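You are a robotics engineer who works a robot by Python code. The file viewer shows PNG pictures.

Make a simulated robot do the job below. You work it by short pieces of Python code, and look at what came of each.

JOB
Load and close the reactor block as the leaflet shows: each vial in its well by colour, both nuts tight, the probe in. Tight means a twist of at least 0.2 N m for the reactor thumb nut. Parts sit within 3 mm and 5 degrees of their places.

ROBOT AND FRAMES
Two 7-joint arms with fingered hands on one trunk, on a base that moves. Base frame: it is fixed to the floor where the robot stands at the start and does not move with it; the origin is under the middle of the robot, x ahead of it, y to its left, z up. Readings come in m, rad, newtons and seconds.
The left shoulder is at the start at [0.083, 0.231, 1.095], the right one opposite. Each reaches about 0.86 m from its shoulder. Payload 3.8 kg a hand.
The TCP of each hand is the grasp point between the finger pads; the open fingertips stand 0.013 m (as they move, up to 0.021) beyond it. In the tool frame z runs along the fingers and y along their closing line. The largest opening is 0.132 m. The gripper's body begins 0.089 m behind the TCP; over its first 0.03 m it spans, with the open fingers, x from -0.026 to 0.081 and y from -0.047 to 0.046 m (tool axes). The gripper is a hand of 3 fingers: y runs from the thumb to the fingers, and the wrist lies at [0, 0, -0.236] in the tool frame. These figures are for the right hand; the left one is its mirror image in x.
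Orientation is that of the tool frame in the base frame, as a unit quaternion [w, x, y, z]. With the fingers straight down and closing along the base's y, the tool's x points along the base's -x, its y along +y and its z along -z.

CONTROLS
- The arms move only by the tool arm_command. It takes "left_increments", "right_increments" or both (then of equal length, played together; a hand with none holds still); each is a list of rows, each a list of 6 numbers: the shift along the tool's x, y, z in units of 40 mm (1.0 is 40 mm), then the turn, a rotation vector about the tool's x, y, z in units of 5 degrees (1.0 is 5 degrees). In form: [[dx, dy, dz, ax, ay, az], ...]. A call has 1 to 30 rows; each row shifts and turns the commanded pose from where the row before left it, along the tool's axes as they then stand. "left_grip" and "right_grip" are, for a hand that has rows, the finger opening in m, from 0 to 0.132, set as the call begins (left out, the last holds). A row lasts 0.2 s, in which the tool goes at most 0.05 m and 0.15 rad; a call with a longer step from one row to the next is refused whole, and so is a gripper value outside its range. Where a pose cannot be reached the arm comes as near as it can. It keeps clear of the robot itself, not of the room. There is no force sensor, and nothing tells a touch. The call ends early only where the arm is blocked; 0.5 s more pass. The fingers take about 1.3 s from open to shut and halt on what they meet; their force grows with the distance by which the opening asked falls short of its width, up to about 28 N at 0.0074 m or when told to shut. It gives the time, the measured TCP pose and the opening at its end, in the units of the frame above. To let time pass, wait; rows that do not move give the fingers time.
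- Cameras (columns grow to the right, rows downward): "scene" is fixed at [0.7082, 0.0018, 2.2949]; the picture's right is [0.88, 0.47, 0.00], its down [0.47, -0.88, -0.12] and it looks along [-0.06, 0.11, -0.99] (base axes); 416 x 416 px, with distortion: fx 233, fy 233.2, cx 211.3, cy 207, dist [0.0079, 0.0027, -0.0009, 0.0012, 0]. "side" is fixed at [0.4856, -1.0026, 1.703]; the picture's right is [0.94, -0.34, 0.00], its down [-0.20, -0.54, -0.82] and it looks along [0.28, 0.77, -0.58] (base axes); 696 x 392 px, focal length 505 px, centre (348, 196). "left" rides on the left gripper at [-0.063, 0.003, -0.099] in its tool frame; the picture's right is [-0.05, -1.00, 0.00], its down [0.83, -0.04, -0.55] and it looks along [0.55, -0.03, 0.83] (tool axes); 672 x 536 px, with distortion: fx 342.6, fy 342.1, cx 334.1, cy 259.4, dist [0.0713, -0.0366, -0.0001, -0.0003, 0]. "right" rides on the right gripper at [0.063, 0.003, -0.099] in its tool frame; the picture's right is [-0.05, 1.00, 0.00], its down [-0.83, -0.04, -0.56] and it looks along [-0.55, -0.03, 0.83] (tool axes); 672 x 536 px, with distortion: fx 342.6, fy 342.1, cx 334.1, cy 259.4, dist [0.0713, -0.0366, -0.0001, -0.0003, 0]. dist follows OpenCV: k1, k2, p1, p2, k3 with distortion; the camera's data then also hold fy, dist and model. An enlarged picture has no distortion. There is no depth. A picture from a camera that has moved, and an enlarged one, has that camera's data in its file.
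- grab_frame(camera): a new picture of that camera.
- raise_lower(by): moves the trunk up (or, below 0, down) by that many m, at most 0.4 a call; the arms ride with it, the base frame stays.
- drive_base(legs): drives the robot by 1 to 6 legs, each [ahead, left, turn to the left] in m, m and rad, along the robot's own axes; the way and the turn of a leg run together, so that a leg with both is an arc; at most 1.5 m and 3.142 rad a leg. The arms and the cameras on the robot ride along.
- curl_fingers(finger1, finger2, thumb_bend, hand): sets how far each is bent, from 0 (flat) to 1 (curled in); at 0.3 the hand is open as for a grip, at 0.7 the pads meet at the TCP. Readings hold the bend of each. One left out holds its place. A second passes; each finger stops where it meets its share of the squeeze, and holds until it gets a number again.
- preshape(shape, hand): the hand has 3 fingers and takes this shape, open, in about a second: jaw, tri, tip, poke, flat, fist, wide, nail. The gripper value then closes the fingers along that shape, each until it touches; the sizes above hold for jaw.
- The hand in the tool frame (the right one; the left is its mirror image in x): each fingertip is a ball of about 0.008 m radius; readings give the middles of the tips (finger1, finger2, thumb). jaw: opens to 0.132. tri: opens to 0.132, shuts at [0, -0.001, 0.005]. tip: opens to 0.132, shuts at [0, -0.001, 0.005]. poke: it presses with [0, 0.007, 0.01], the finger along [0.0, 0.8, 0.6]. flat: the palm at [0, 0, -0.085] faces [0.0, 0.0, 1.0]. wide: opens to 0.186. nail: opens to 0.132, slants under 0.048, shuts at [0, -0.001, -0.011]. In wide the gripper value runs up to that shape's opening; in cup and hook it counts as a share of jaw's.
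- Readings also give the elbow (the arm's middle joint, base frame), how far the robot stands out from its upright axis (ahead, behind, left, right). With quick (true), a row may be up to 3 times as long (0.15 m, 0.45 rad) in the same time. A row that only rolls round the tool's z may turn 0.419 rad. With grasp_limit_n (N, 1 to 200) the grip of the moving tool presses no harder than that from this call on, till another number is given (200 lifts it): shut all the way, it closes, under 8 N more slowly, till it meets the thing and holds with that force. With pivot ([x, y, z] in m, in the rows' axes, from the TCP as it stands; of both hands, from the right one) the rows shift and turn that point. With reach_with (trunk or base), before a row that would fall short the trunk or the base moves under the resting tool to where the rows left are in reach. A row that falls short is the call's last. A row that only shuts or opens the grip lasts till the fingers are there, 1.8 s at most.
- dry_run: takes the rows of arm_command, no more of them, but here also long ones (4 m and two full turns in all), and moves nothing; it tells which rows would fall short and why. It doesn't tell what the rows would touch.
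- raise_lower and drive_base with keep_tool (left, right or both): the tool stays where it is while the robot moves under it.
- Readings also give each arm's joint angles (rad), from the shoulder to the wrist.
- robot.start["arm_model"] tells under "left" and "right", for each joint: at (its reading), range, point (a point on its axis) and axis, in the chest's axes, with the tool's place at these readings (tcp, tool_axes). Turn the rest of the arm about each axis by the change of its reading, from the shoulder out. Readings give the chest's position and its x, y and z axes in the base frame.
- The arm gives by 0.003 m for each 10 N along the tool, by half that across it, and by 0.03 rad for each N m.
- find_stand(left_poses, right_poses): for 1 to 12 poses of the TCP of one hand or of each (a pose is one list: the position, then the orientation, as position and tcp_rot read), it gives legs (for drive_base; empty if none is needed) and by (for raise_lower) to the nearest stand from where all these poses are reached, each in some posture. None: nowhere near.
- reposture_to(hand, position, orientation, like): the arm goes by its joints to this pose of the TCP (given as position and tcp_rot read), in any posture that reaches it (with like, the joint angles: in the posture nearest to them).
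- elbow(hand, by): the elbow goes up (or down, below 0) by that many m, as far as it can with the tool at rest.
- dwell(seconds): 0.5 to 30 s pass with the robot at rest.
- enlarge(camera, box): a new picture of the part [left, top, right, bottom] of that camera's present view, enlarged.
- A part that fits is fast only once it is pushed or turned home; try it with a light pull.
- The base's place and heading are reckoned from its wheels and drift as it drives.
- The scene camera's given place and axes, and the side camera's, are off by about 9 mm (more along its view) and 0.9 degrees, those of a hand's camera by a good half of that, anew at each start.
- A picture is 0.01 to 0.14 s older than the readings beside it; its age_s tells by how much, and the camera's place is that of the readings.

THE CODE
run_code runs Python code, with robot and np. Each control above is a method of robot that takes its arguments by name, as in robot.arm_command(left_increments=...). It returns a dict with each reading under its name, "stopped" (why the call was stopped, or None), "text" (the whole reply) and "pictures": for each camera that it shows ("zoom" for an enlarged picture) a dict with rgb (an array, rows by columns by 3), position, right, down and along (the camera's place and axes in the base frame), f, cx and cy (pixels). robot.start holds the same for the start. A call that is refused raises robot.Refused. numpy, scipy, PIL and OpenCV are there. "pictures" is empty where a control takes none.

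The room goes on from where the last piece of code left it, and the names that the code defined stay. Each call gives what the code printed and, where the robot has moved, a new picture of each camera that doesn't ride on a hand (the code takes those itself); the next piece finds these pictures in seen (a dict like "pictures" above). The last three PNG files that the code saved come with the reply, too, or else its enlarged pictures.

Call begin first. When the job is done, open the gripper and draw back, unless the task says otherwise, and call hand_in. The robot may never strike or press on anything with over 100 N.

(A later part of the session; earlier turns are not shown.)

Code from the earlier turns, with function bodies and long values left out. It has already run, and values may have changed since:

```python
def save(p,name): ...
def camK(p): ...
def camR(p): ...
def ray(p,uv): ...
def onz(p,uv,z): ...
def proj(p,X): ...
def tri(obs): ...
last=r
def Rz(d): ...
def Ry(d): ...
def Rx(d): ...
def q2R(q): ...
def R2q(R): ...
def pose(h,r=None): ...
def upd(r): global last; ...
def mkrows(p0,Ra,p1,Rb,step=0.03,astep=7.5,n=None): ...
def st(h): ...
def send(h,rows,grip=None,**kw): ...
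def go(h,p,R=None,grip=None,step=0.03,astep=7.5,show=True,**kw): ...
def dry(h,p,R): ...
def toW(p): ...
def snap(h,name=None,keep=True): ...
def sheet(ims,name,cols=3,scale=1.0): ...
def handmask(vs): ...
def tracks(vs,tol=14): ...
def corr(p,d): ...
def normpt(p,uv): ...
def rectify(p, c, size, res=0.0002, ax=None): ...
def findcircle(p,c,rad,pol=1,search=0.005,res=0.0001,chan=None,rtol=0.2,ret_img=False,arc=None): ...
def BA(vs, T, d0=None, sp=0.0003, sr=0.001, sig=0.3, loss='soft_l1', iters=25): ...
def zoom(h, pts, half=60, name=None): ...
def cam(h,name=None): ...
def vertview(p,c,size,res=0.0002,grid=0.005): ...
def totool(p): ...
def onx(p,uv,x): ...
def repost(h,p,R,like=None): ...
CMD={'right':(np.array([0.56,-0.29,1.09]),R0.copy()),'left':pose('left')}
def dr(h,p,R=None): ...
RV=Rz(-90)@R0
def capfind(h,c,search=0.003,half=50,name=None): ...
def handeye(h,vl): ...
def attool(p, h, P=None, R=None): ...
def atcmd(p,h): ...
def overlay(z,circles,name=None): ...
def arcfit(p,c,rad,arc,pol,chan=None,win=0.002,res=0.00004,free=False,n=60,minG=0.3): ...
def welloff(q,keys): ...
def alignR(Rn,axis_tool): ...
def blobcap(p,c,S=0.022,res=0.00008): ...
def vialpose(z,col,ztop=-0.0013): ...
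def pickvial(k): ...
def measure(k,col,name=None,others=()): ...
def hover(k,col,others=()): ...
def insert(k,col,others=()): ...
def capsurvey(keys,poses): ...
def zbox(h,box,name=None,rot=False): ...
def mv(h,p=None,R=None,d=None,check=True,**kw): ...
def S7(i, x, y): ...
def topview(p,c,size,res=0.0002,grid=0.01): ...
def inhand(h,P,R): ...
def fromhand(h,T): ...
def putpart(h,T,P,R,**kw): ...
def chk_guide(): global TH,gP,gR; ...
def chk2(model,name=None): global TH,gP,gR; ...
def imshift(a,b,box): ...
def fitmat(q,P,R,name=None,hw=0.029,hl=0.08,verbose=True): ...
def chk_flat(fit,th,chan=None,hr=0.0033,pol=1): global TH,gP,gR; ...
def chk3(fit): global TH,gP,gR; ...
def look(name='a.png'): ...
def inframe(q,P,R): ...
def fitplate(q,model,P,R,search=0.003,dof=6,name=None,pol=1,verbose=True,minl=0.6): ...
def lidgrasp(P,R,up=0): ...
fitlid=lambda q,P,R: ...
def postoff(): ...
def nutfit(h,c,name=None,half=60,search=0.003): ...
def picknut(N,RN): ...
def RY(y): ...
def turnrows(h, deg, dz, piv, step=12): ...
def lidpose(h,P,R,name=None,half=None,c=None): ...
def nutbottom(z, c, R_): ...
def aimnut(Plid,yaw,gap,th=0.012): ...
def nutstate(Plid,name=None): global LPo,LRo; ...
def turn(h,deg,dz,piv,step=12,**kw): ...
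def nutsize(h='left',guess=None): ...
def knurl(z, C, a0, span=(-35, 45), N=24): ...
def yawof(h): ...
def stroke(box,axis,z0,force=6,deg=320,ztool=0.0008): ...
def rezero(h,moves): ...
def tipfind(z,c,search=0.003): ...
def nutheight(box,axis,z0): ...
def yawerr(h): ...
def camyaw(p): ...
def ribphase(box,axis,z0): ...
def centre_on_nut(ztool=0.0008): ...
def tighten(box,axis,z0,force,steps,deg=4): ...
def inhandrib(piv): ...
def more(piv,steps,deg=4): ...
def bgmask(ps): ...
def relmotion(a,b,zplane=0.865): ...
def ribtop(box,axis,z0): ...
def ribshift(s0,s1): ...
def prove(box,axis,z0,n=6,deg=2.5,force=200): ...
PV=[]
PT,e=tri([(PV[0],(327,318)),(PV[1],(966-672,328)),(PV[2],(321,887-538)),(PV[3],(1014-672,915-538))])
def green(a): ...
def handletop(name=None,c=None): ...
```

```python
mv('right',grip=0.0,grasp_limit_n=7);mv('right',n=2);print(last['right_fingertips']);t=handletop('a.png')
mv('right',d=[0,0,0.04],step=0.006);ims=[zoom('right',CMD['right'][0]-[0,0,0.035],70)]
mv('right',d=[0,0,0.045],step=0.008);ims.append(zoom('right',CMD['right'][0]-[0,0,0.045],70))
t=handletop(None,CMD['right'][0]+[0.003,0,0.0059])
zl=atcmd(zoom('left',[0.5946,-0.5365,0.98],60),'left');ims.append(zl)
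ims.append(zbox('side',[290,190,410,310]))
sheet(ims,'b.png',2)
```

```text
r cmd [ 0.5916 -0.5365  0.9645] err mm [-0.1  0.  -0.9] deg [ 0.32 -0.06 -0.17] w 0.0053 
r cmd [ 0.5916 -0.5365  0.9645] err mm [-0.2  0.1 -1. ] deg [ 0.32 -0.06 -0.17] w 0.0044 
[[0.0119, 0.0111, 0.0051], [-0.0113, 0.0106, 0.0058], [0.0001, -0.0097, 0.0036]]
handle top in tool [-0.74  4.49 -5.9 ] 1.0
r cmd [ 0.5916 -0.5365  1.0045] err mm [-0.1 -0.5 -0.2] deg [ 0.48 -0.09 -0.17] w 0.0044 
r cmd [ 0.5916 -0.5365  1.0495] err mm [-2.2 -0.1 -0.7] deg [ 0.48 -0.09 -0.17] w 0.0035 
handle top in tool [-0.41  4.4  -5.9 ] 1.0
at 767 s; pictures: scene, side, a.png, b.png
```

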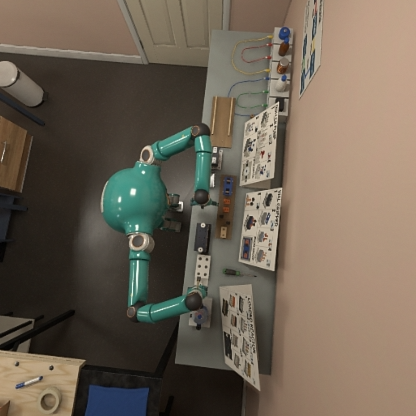

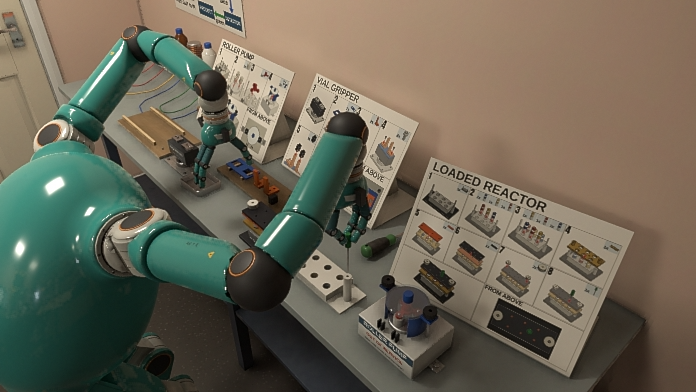

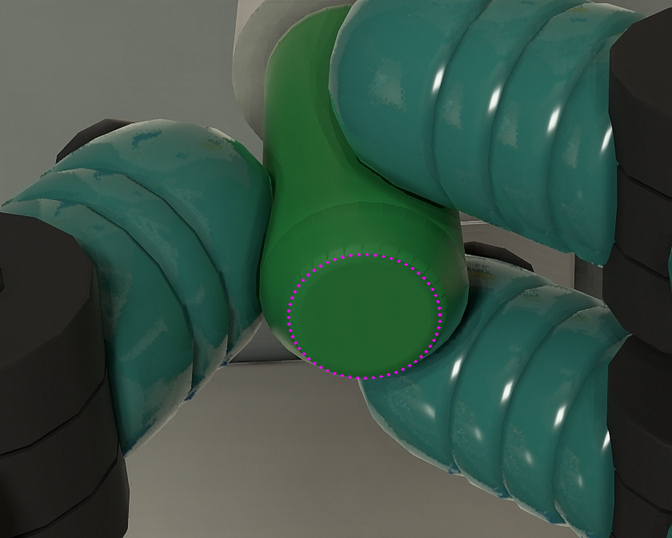

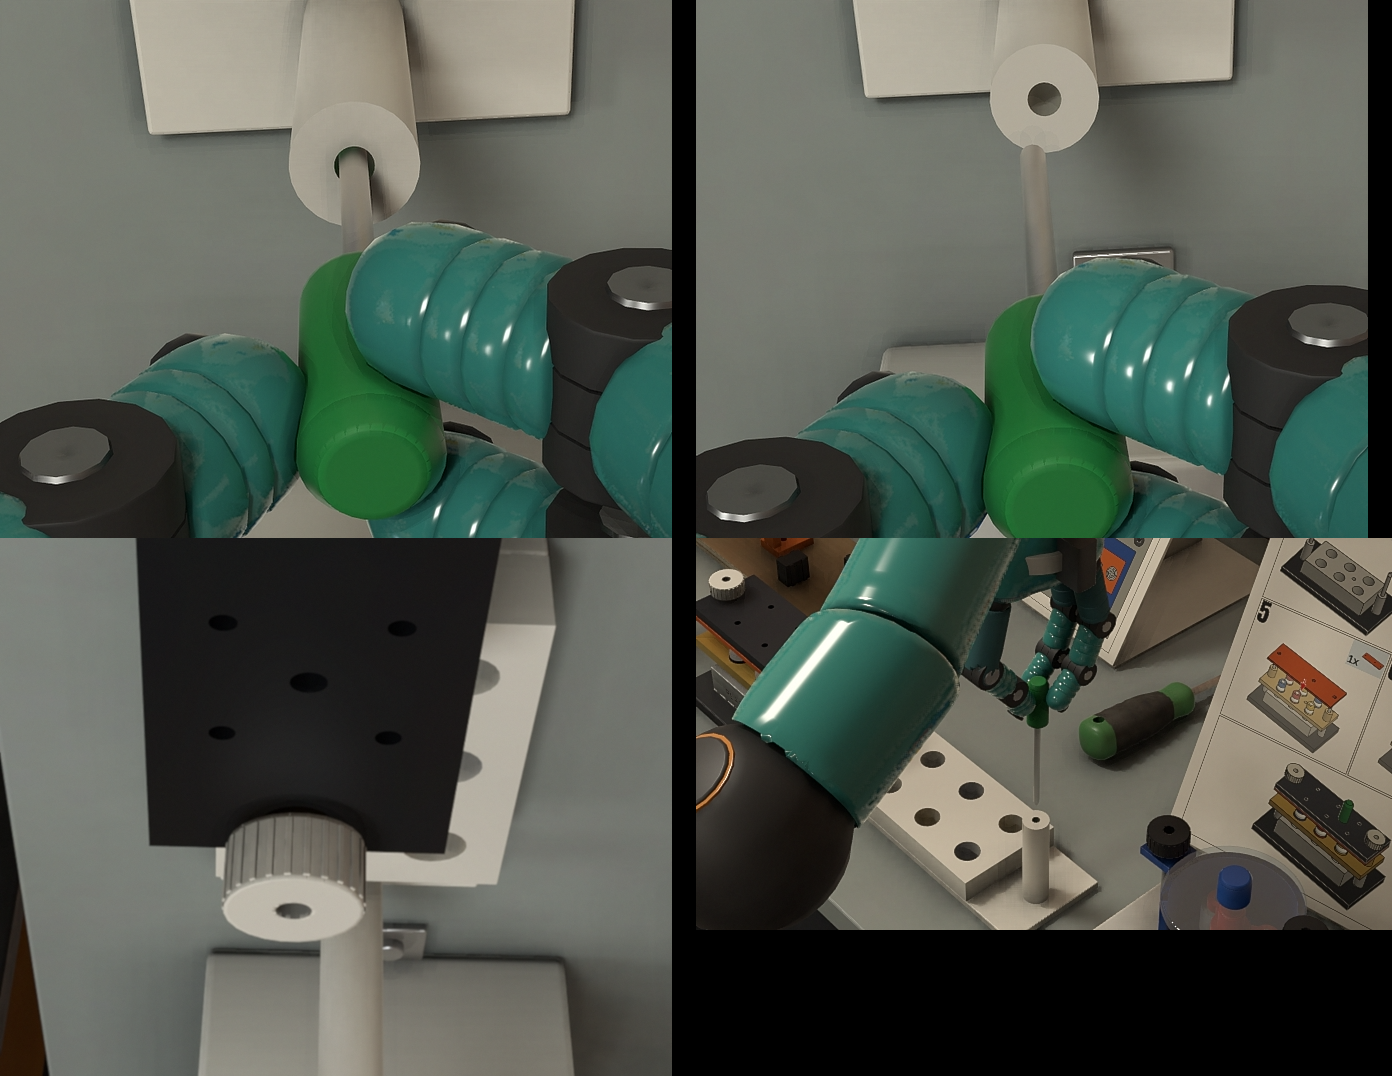

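```python
import inspect
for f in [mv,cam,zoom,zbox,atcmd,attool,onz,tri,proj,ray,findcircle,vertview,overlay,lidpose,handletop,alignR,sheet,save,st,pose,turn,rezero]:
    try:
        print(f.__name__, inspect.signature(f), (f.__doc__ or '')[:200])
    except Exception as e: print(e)
print(CMD)
q=cam('right','r.png')
print(q.keys())
```

```text
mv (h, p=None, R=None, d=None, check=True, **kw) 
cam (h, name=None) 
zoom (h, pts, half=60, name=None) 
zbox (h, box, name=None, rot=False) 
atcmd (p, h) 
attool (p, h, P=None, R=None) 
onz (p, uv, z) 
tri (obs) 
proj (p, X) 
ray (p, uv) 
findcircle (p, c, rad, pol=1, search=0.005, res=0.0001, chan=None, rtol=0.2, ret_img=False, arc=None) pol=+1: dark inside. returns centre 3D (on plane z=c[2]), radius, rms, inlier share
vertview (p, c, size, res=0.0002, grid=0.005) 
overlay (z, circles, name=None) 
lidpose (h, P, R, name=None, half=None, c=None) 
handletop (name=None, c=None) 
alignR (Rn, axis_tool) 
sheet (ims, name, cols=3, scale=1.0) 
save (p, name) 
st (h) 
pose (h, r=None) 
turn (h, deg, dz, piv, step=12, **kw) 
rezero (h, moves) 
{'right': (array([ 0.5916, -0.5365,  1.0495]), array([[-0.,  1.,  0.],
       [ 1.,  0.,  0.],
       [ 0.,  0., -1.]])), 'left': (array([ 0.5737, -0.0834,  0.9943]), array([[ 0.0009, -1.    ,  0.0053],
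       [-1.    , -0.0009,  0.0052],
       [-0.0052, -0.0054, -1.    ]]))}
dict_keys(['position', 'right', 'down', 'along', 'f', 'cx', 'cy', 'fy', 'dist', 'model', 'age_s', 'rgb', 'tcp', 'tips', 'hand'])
at 767 s; pictures: r.png
```

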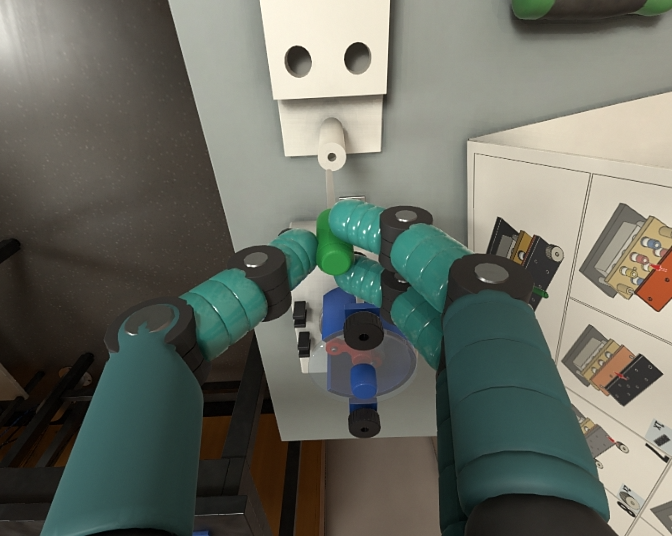

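```python
mv('right',p=[0.59,-0.52,1.068])
mv('right',p=[0.578,-0.42,1.075])
q=cam('right','r.png'); ql=cam('left','l.png')
st('right')
```

```text
r cmd [ 0.59  -0.52   1.068] err mm [-0.5 -0.4 -0.7] deg [ 0.22 -0.13 -0.17] w 0.0035 
r cmd [ 0.578 -0.42   1.075] err mm [-0.3  0.7 -0.5] deg [ 0.22 -0.13 -0.17] w 0.0035 
right p [ 0.5777 -0.4193  1.0745] yaw,pitch,roll [-90.17  -0.13   0.22] w 0.0035 q [2.334, 1.731, -1.257, 2.002, 2.103, -1.902, 0.89] t 769.1
at 769 s; pictures: scene, side, r.png, l.png
```

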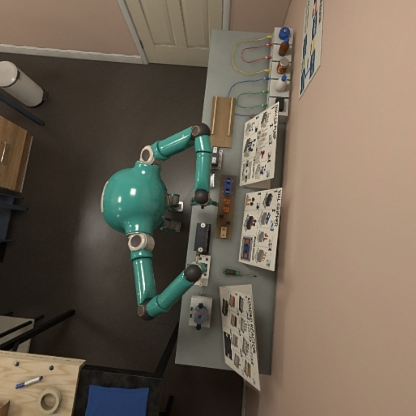

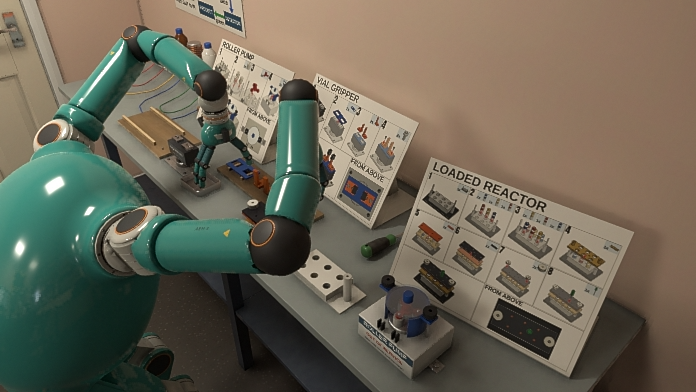

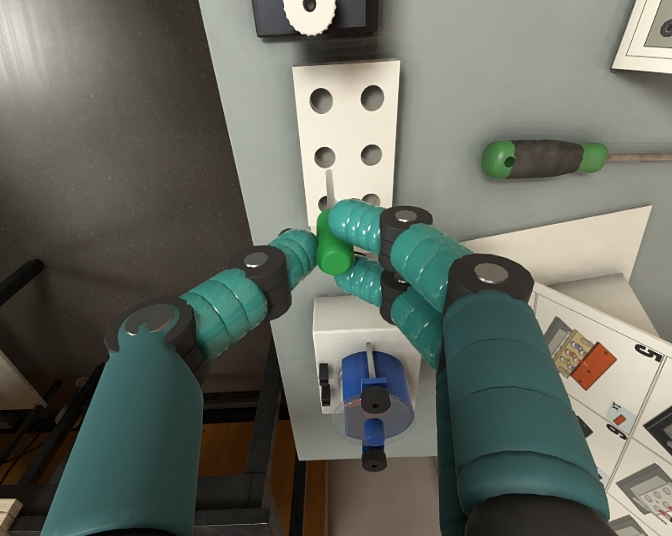

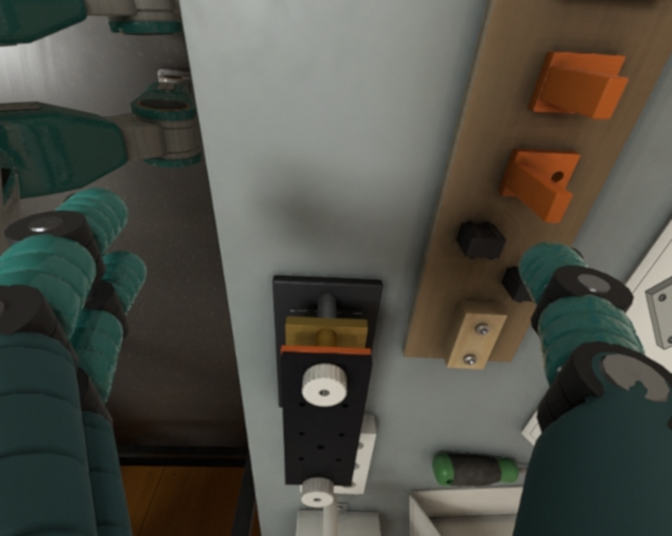

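```python
mv('right',p=[0.575,-0.292,1.075])
q=cam('right','r.png'); ql=cam('left','l.png')
zr=zbox('right',[280,130,380,290],'zr.png'); 
st('right')
```

```text
r cmd [ 0.575 -0.292  1.075] err mm [-0.9 -0.4  0.4] deg [ 0.16 -0.03 -0.17] w 0.0035 
right p [ 0.5741 -0.2924  1.0754] yaw,pitch,roll [-90.17  -0.03   0.16] w 0.0035 q [2.414, 1.408, -1.258, 2.046, 2.171, -1.796, 1.264] t 770.5
at 770 s; pictures: scene, side, r.png, l.png, zr.png
```

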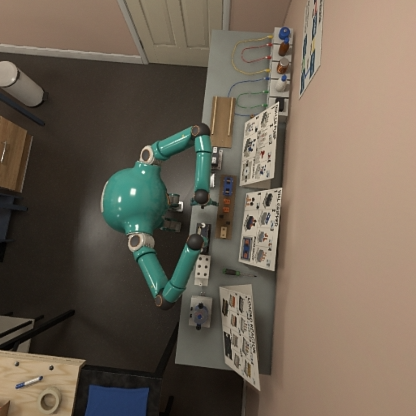

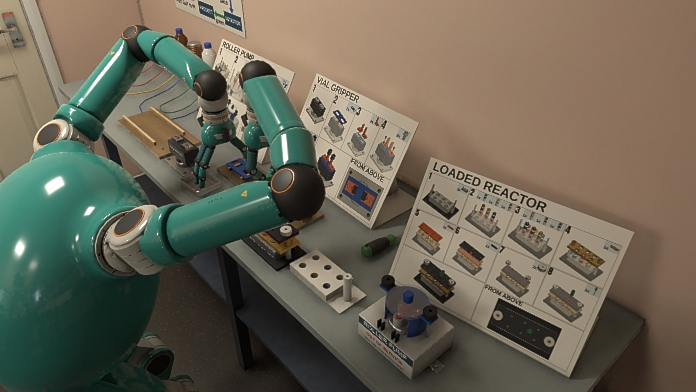

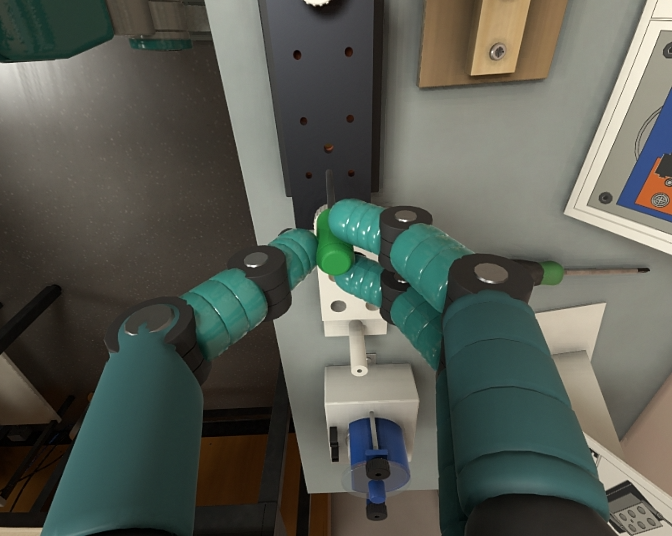

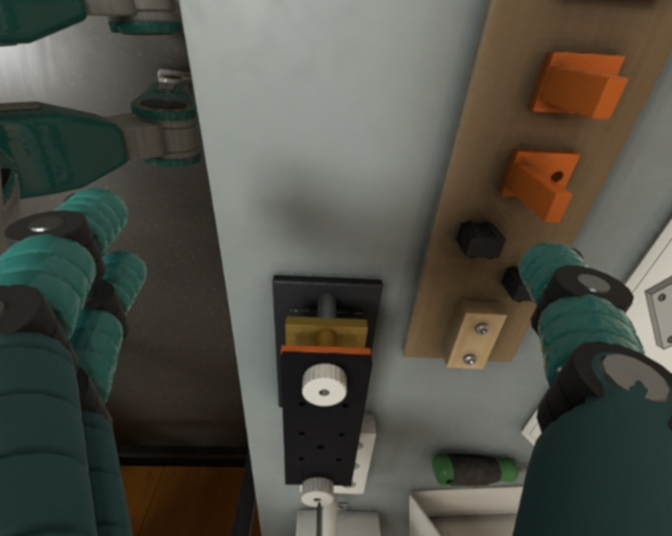

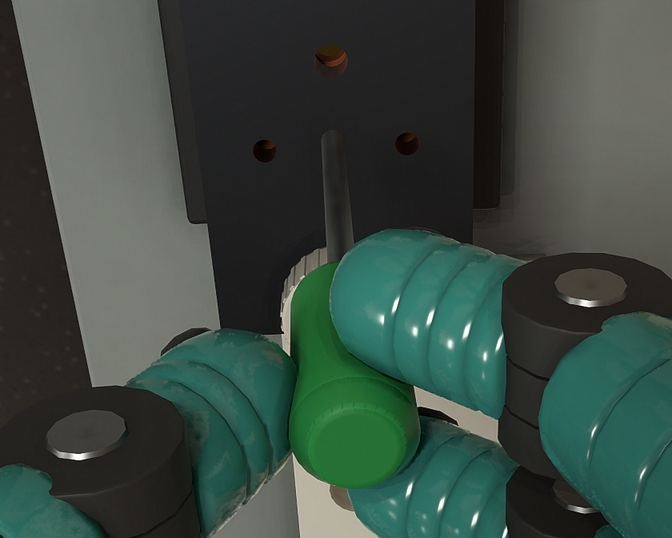

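```python
print(Rx(90).round(3)); print(Rx(0.5).round(3))
print(RY(90))
```

```text
[[ 1.  0.  0.]
 [ 0.  0. -1.]
 [ 0.  1.  0.]]
[[ 1.     0.     0.   ]
 [ 0.     1.    -0.009]
 [ 0.     0.009  1.   ]]
[[-0. -1.  0.]
 [-1.  0.  0.]
 [ 0.  0. -1.]]
at 770 s; pictures: none, as the robot has not moved
```

```python
mv('left',p=[0.574,-0.105,0.985],R=Rx(-28)@RY(90))
ql=cam('left','l.png')
zl=zoom('left',np.array([0.575,-0.292,1.01]),half=100,name='zl.png')
```

```text
l cmd [ 0.574 -0.105  0.985] err mm [0.5 1.  0.9] deg [-0.03  0.03  0.  ] w 0.1295
at 772 s; pictures: scene, side, l.png, zl.png
```

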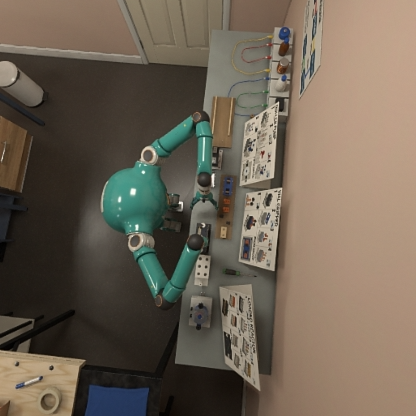

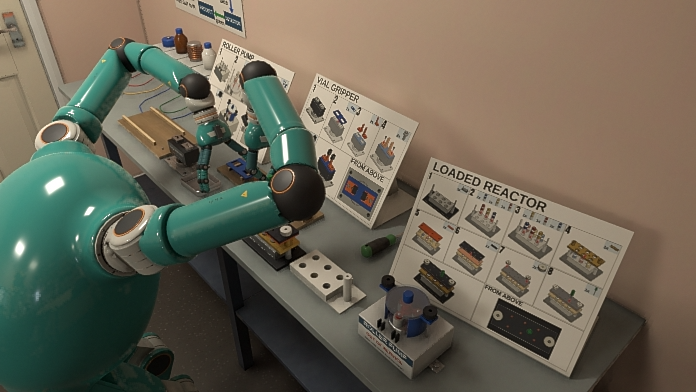

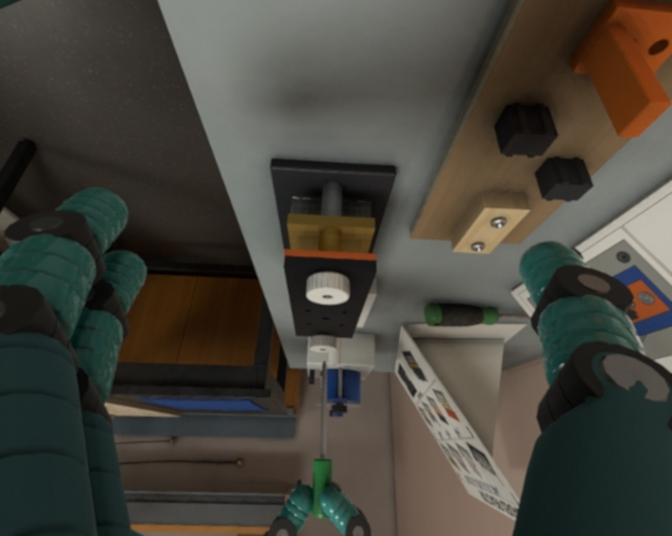

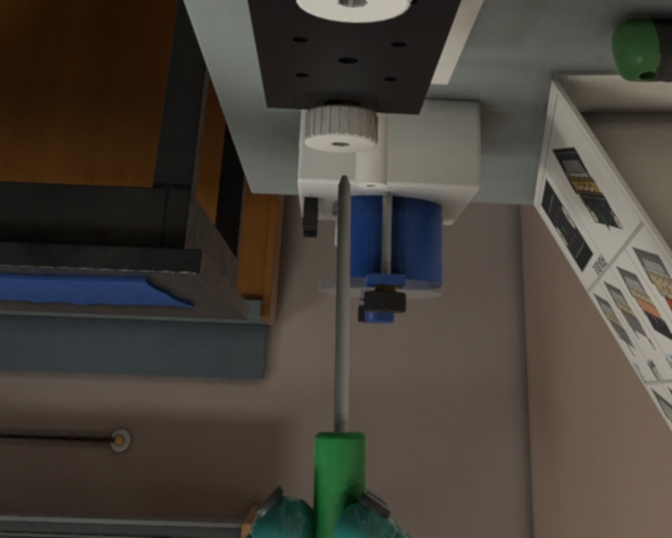

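```python
zl1=zoom('left',np.array([0.575,-0.292,0.965]),half=45,name='zl1.png')
zl2=zoom('left',np.array([0.577,-0.292,1.05]),half=45,name='zl2.png')
zr1=zbox('right',[300,135,365,190],'zr1.png')
print(pose('right'))
```

```text
(array([ 0.5744, -0.2922,  1.0752]), array([[ 0.003 ,  1.    ,  0.0011],
       [ 1.    , -0.003 ,  0.0055],
       [ 0.0056,  0.0011, -1.    ]]))
at 772 s; pictures: zl1.png, zl2.png, zr1.png
```

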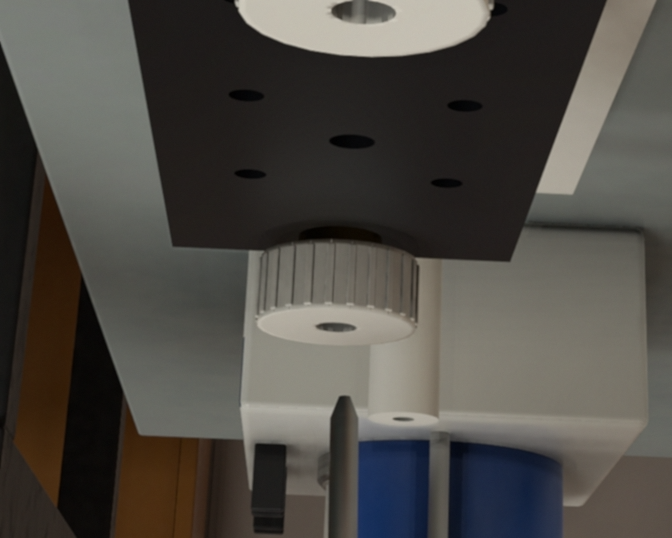

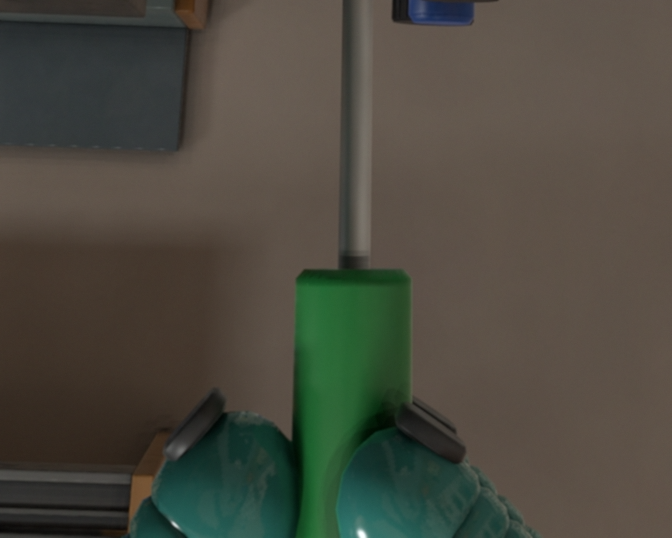

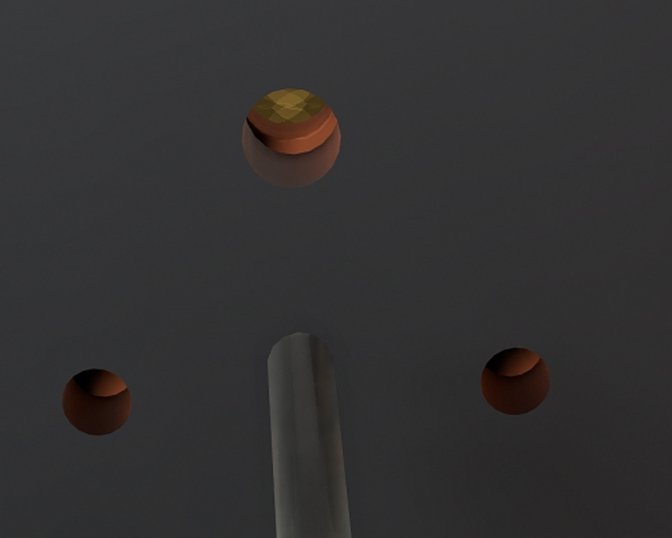

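```python
for lab,f in (('meas',lambda p,h:p),('cmd',atcmd)):
    a=f(zl1,'left');b=f(zl2,'left');c=f(zr1,'right')
    H,e=tri([(a,(352,141.5)),(c,(291.5,137))]);print(lab,'hole',H,e)
    S,e=tri([(a,(344,418)),(c,(301,364))]);print(' shoulder',S,e)
    def onv(p,uv,v):
        o,d=ray(p,uv);return o+d*(v-o[1])/d[1]
    print(' tip',onv(a,(345,396),S[1]),' hb',onv(b,(354,268),S[1]), 'stem top',onv(b,(354.5,250),S[1]),onv(b,(358,10),S[1]))
    print(' hole on z',onz(c,(291.5,137),0.945),onz(a,(352,141.5),0.945))
print(CMD['right'][0])
```

```text
meas hole [ 0.5755 -0.2914  0.9457] [2.5370054480887537e-05, 2.5370054481000887e-05]
 shoulder [ 0.5762 -0.2936  0.9843] [6.850978092810588e-05, 6.850978092819566e-05]
 tip [ 0.5761 -0.2936  0.9814]  hb [ 0.5783 -0.2936  1.0494] stem top [ 0.5782 -0.2936  1.0474] [ 0.5774 -0.2936  1.0208]
 hole on z [ 0.5755 -0.2916  0.945 ] [ 0.5755 -0.2937  0.945 ]
cmd hole [ 0.5753 -0.2929  0.9438] [0.00016212871012543514, 0.0001621287101254779]
 shoulder [ 0.576  -0.295   0.9824] [0.0002496026207379863, 0.0002496026207381821]
 tip [ 0.5758 -0.295   0.9795]  hb [ 0.5779 -0.295   1.0473] stem top [ 0.5778 -0.295   1.0454] [ 0.577  -0.295   1.0188]
 hole on z [ 0.5755 -0.2926  0.945 ] [ 0.5751 -0.2892  0.945 ]
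[ 0.575 -0.292  1.075]
at 772 s; pictures: none, as the robot has not moved
```

```python
AX=np.array([0.0,-0.031,1.0])
Rn=alignR(RY(0),AX)
TIPT=np.array([-0.002,0.001,0.0945])
tipW=np.array([0.5755,-0.292,0.978])
Pn=tipW-Rn@TIPT
print(Pn, dr('right',Pn,Rn))
mv('right',p=Pn,R=Rn)
q=cam('right','r.png')
zl1=zoom('left',np.array([0.575,-0.292,0.965]),half=45,name='zl1.png')
zl2=zoom('left',np.array([0.577,-0.292,1.045]),half=45,name='zl2.png')
st('right')
```

```text
[ 0.5735 -0.2959  1.0724] every row is in reach
right fingertips at the last pose, as now bent (base frame): [[0.628, -0.051, 1.067], [0.65, -0.041, 1.068], [0.647, -0.065, 1.068]]
r cmd [ 0.5735 -0.2959  1.0724] err mm [ 2.   0.5 -0.5] deg [ 0.22  0.08 -0.44] w 0.0049 
right p [ 0.5755 -0.2955  1.0719] yaw,pitch,roll [-0.45  0.06  2.  ] w 0.0049 q [2.231, 1.401, -1.033, 2.047, 2.15, -1.855, -0.272] t 774.6
at 775 s; pictures: scene, side, r.png, zl1.png, zl2.png
```

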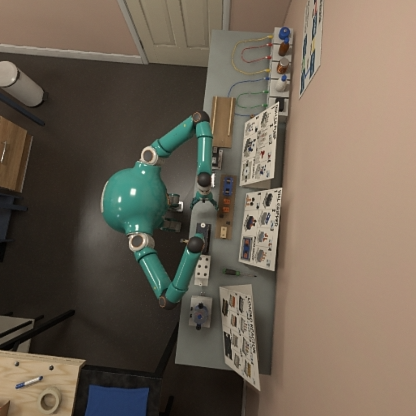

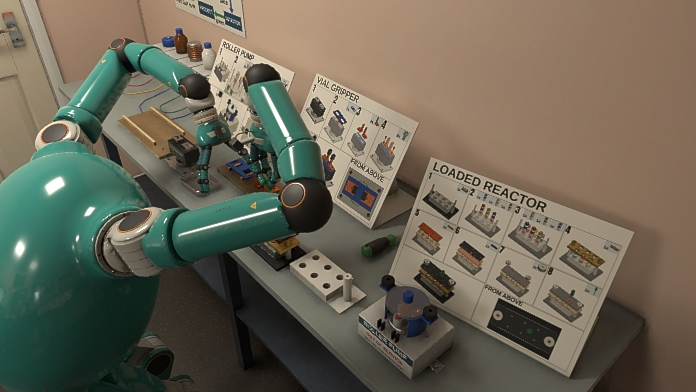

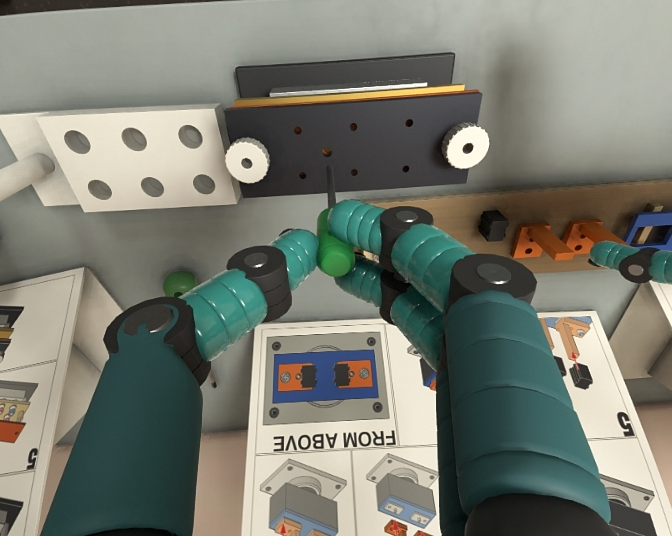

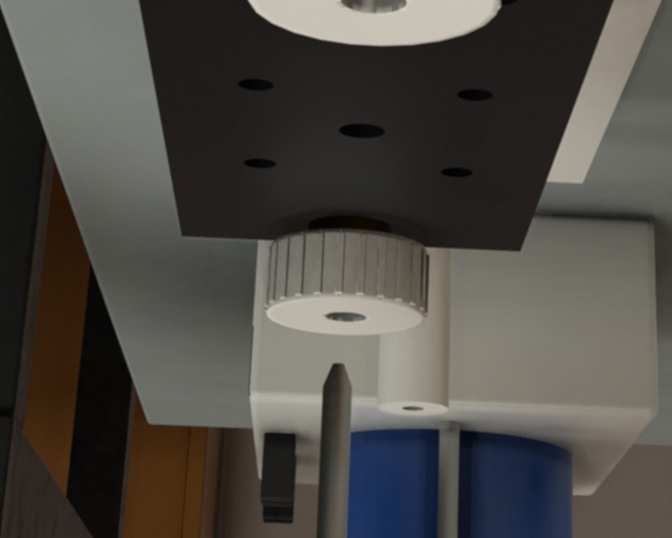

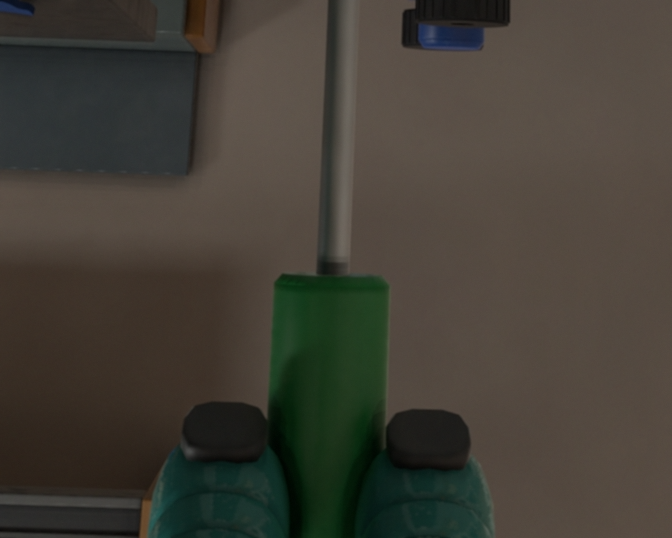

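```python
zr1=zbox('right',[300,135,365,190],'zr1.png')
zr2=zbox('right',[290,195,385,280],'zr2.png')
a=zl1;b=zl2
v=-0.2925
print('hole',onv(a,(362,130.5),-0.2915),'tip',onv(a,(338,363),v),'sh',onv(a,(337,387),v),' hb',onv(b,(332,274),v),onv(b,(334.5,250),v),onv(b,(344,10),v))
```

```text
hole [ 0.5771 -0.2915  0.944 ] tip [ 0.5752 -0.2925  0.9768] sh [ 0.5753 -0.2925  0.9801]  hb [ 0.5758 -0.2925  1.0452] [ 0.5759 -0.2925  1.0427] [ 0.5757 -0.2925  1.016 ]
at 775 s; pictures: zr1.png, zr2.png
```

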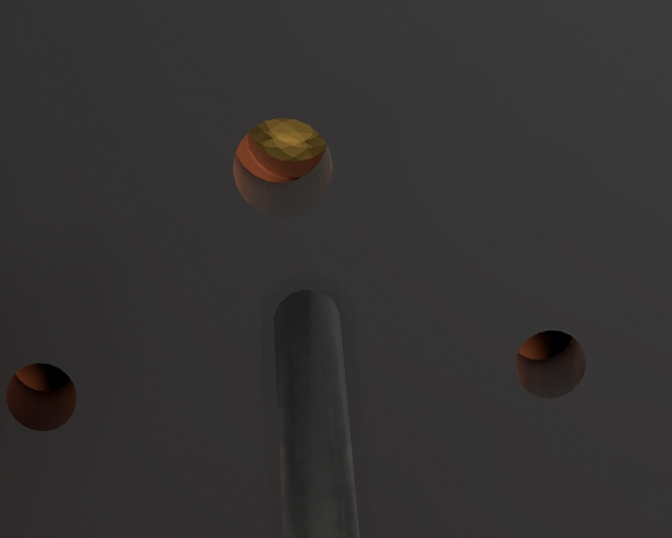

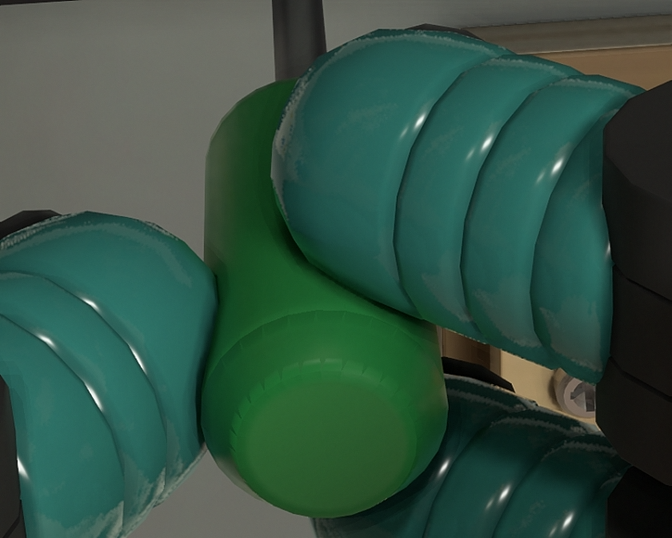

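```python
def plane(obs):
    D=np.array([ray(p,uv)[1] for p,uv in obs]);o=ray(*obs[0])[0]
    n=np.linalg.svd(D)[2][-1];return o,n
def line2(pa,pb):
    d=np.cross(pa[1],pb[1]);d/=d[2]
    def at(z):
        A=np.array([pa[1],pb[1],[0,0,1.]]);return np.linalg.solve(A,[pa[1]@pa[0],pb[1]@pb[0],z])
    return d,at
for lab,f in (('meas',lambda p,h:p),('cmd',atcmd)):
    a=f(zl1,'left');b=f(zl2,'left');c=f(zr1,'right');e=f(zr2,'right')
    pl=plane([(a,(337,387)),(a,(333,530)),(b,(344,10)),(b,(334.5,250)),(b,(327,400))])
    pr=plane([(c,(307,322)),(c,(320,530)),(e,(300,40)),(e,(326,437))])
    d,at=line2(pl,pr)
    H,er=tri([(a,(362,130.5)),(c,(283,167))])
    print(lab,'lean deg',np.degrees(d[:2]),'line at lid',at(H[2]),'at tip',at(0.977),'hole',H,er)
    print('   shoulder',tri([(a,(337,387)),(c,(307,322))]))
```

```text
meas lean deg [ 0.4433 -0.3913] line at lid [ 0.5751 -0.2903  0.944 ] at tip [ 0.5753 -0.2906  0.977 ] hole [ 0.577  -0.2913  0.944 ] [9.721051581820624e-05, 9.721051581812197e-05]
   shoulder (array([ 0.5752, -0.2906,  0.9804]), [9.040651564680618e-05, 9.040651564661891e-05])
cmd lean deg [ 0.3925 -0.1434] line at lid [ 0.5738 -0.2912  0.9441] at tip [ 0.574  -0.2913  0.977 ] hole [ 0.5757 -0.2921  0.9441] [8.122531968601142e-05, 8.122531968604135e-05]
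   shoulder (array([ 0.5738, -0.2913,  0.9806]), [0.00011588743632959787, 0.00011588743632981054])
at 775 s; pictures: none, as the robot has not moved
```

```python
mv('right',d=[0.0016,-0.0008,-0.026])
zl1=zbox('left',[290,305,360,361],'zl1.png')
zr1=zbox('right',[300,135,365,190],'zr1.png')
```

```text
r cmd [ 0.5751 -0.2967  1.0464] err mm [-0.4  0.8 -0.4] deg [ 0.22  0.08 -0.44] w 0.0049
at 775 s; pictures: scene, side, zl1.png, zr1.png
```

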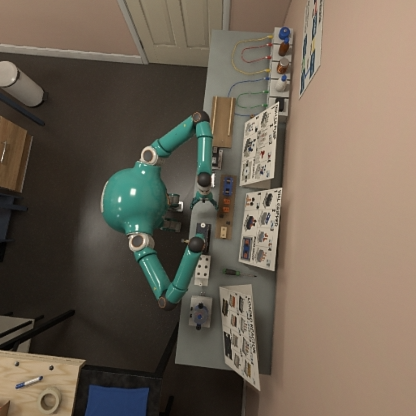

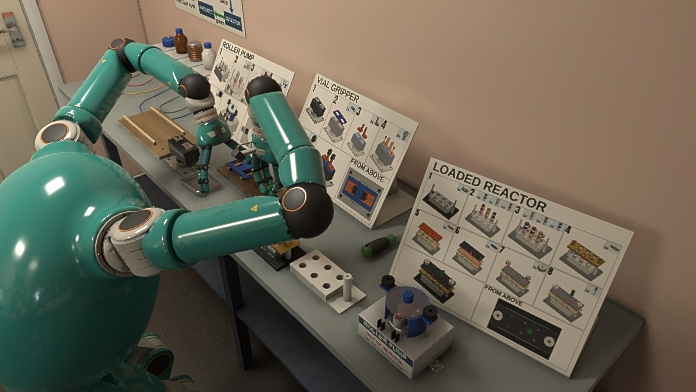

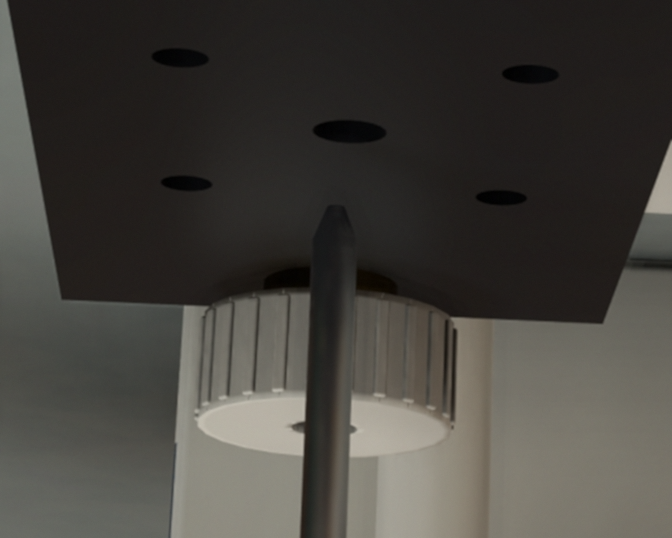

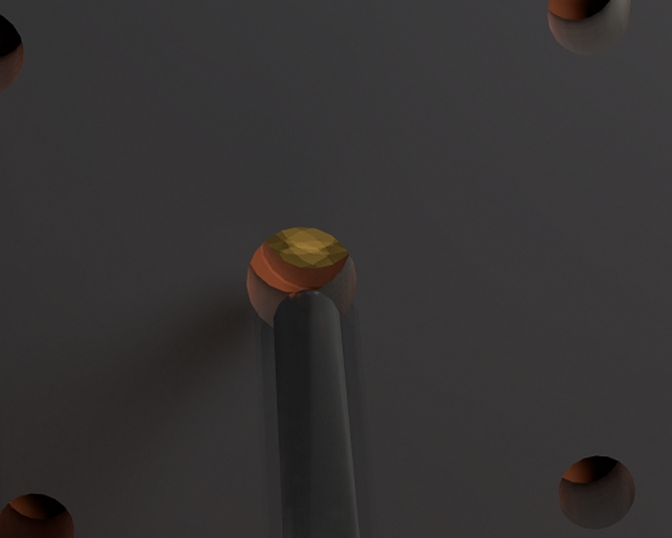

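```python
a=zl1;c=zr1
H,er=tri([(a,(349.5,131)),(c,(301.5,279))]);S,e2=tri([(a,(334.5,240)),(c,(307,322))])
print(H,er,S,e2,(S-H)*1000)
```

```text
[ 0.5768 -0.2912  0.9439] [0.00024506991090857345, 0.00024506991090858505] [ 0.576  -0.2911  0.954 ] [0.00018977453911249293, 0.00018977453911254243] [-0.8426  0.1012 10.1322]
at 775 s; pictures: none, as the robot has not moved
```

```python
mv('right',d=[0.0006,0,-0.004],step=0.002)
mv('right',d=[0,0,-0.008],step=0.002)
zl1=zbox('left',[290,305,360,361],'zl1.png')
zr1=zbox('right',[300,135,365,190],'zr1.png')
```

```text
r cmd [ 0.5757 -0.2967  1.0424] err mm [ 0.8  0.9 -0.2] deg [ 0.22  0.08 -0.44] w 0.0049 
r cmd [ 0.5757 -0.2967  1.0344] err mm [ 1.   0.3 -0.5] deg [ 0.22  0.08 -0.44] w 0.0047
at 777 s; pictures: scene, side, zl1.png, zr1.png
```

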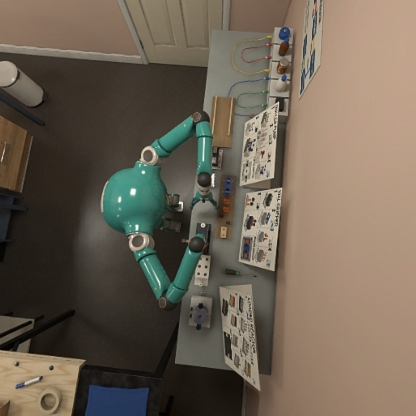

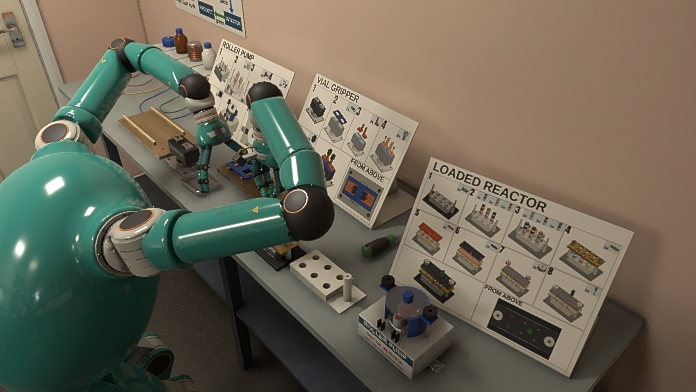

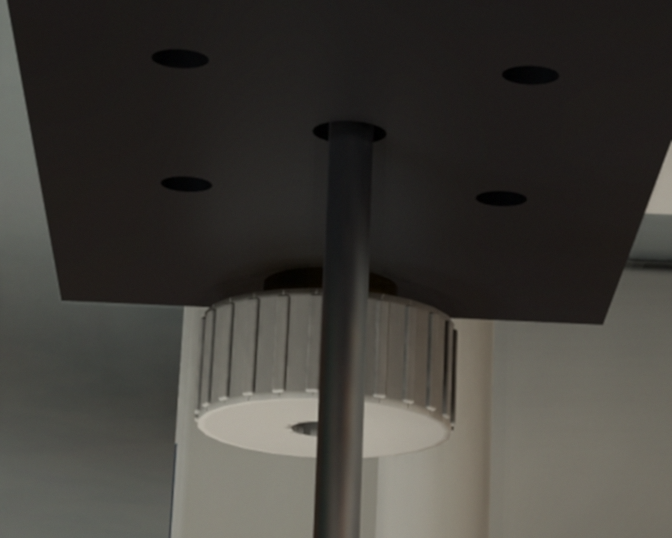

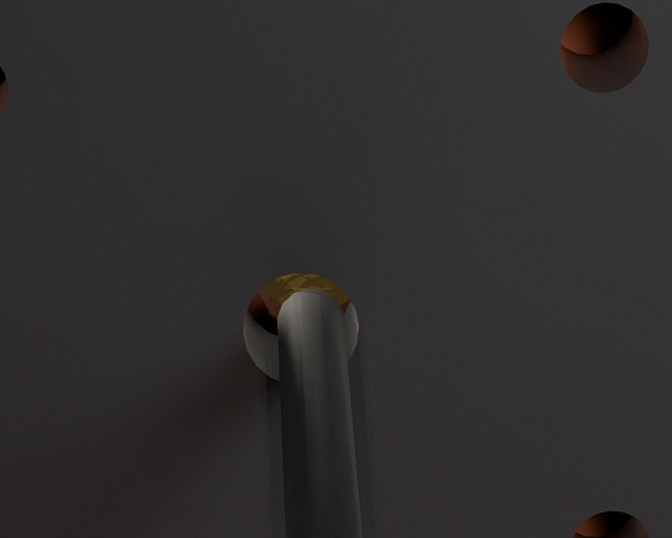

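```python
def gmask():
    p=cam('right');im=p['rgb'][195:290,305:370].astype(float)
    m=(im[...,1]>1.5*im[...,0])&(im[...,1]>1.45*im[...,2])&(im[...,1]>30)
    ys,xs=np.nonzero(m);return np.array([xs.mean(),ys.mean(),np.percentile(ys,99.5),m.sum()]),p['rgb'][150:300,280:400]
g0,im=gmask();print(g0);ims=[im]
mv('right',d=[-0.0002,-0.0003,-0.008],step=0.002)
for i in range(4):
    g,im=gmask();ims.append(im);print('  slip',(g-g0).round(2))
    lag=pose('right')[0][2]-CMD['right'][0][2]
    if abs(g[1]-g0[1])>1.5 or lag>0.0015: print('stop');break
    if i<3: mv('right',d=[0,0,-0.008],step=0.002)
sheet(ims,'s.png',cols=5,scale=2)
zl1=zbox('left',[270,305,380,393],'zl1.png')
```

```text
[  28.1028   55.5576   81.     1546.    ]
r cmd [ 0.5755 -0.297   1.0264] err mm [1.5 0.7 0.7] deg [ 0.22  0.08 -0.44] w 0.0049 
  slip [-1.11 -0.73  0.   43.  ]
r cmd [ 0.5755 -0.297   1.0184] err mm [ 0.9 -1.1  0.3] deg [ 0.22  0.08 -0.44] w 0.0049 
  slip [-1.19 -0.93  0.   49.  ]
r cmd [ 0.5755 -0.297   1.0104] err mm [ 1.8  1.  -0.1] deg [ 0.22  0.08 -0.44] w 0.0049 
  slip [-1.31 -1.2   0.   76.  ]
r cmd [ 0.5755 -0.297   1.0024] err mm [ 2.1 -0.1  1.2] deg [ 0.22  0.08 -0.44] w 0.0049 
  slip [-1.36 -1.36  0.   85.  ]
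at 783 s; pictures: scene, side, s.png, zl1.png
```

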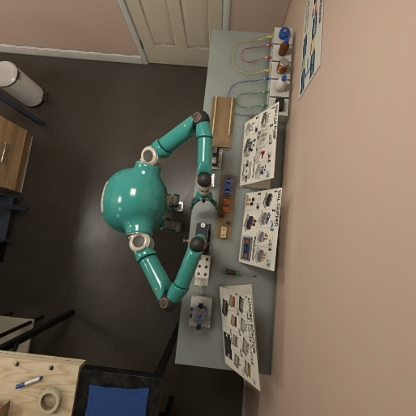

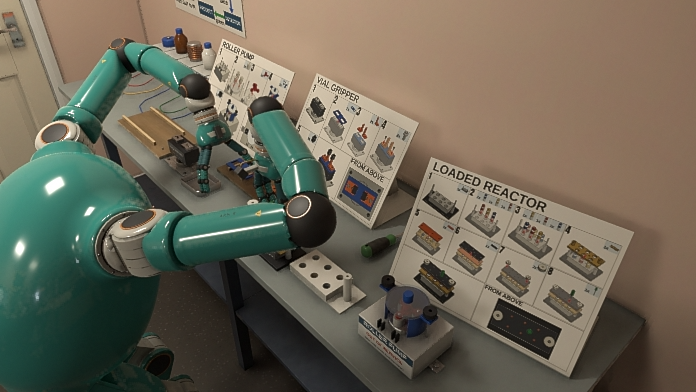

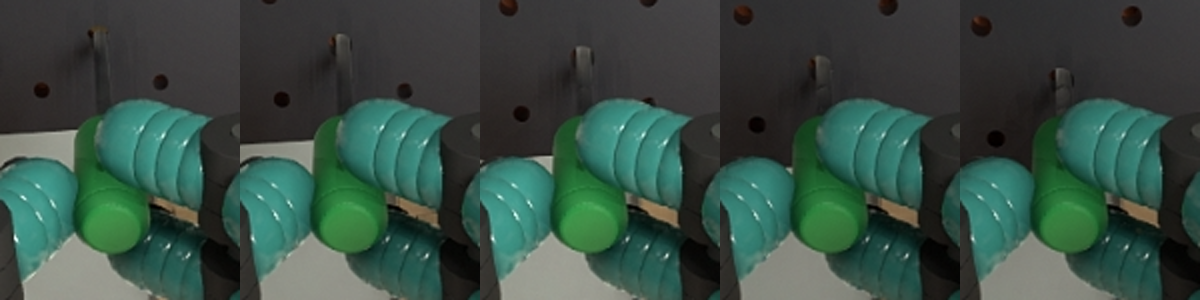

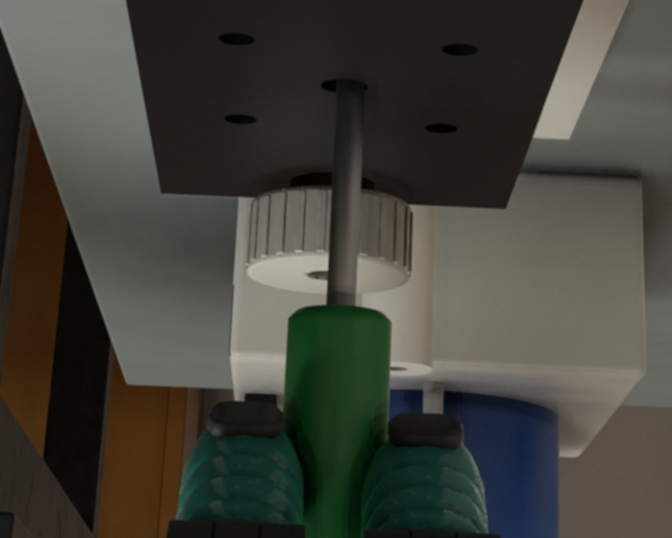

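```python
g0,im=gmask();ims=[im]
mv('right',d=[-0.0011,0,-0.006],step=0.002)
za=zbox('left',[280,305,370,377])
for i in range(3):
    g,im=gmask();ims.append(im);print('  slip',(g-g0).round(2))
    lag=pose('right')[0][2]-CMD['right'][0][2]
    if abs(g[1]-g0[1])>1.8 or lag>0.002: print('stop');break
    if i<2: mv('right',d=[0,0,-0.007],step=0.002)
sheet(ims,'s.png',cols=5,scale=2)
zl1=zbox('left',[280,305,370,377])
sheet([za['rgb'],zl1['rgb']],'zl1.png',cols=2)
```

```text
r cmd [ 0.5744 -0.297   0.9964] err mm [ 0.5  0.7 -0.6] deg [ 0.22  0.08 -0.44] w 0.0047 
  slip [ 0.14 -0.27 -0.12  3.  ]
r cmd [ 0.5744 -0.297   0.9894] err mm [1.4 1.1 0.2] deg [ 0.22  0.08 -0.44] w 0.0047 
  slip [ 0.09 -0.37 -1.   15.  ]
r cmd [ 0.5744 -0.297   0.9824] err mm [ 1.   1.3 -0.6] deg [ 0.22  0.08 -0.44] w 0.0047 
  slip [ 0.18 -0.18 -0.12  5.  ]
at 786 s; pictures: scene, side, s.png, zl1.png
```

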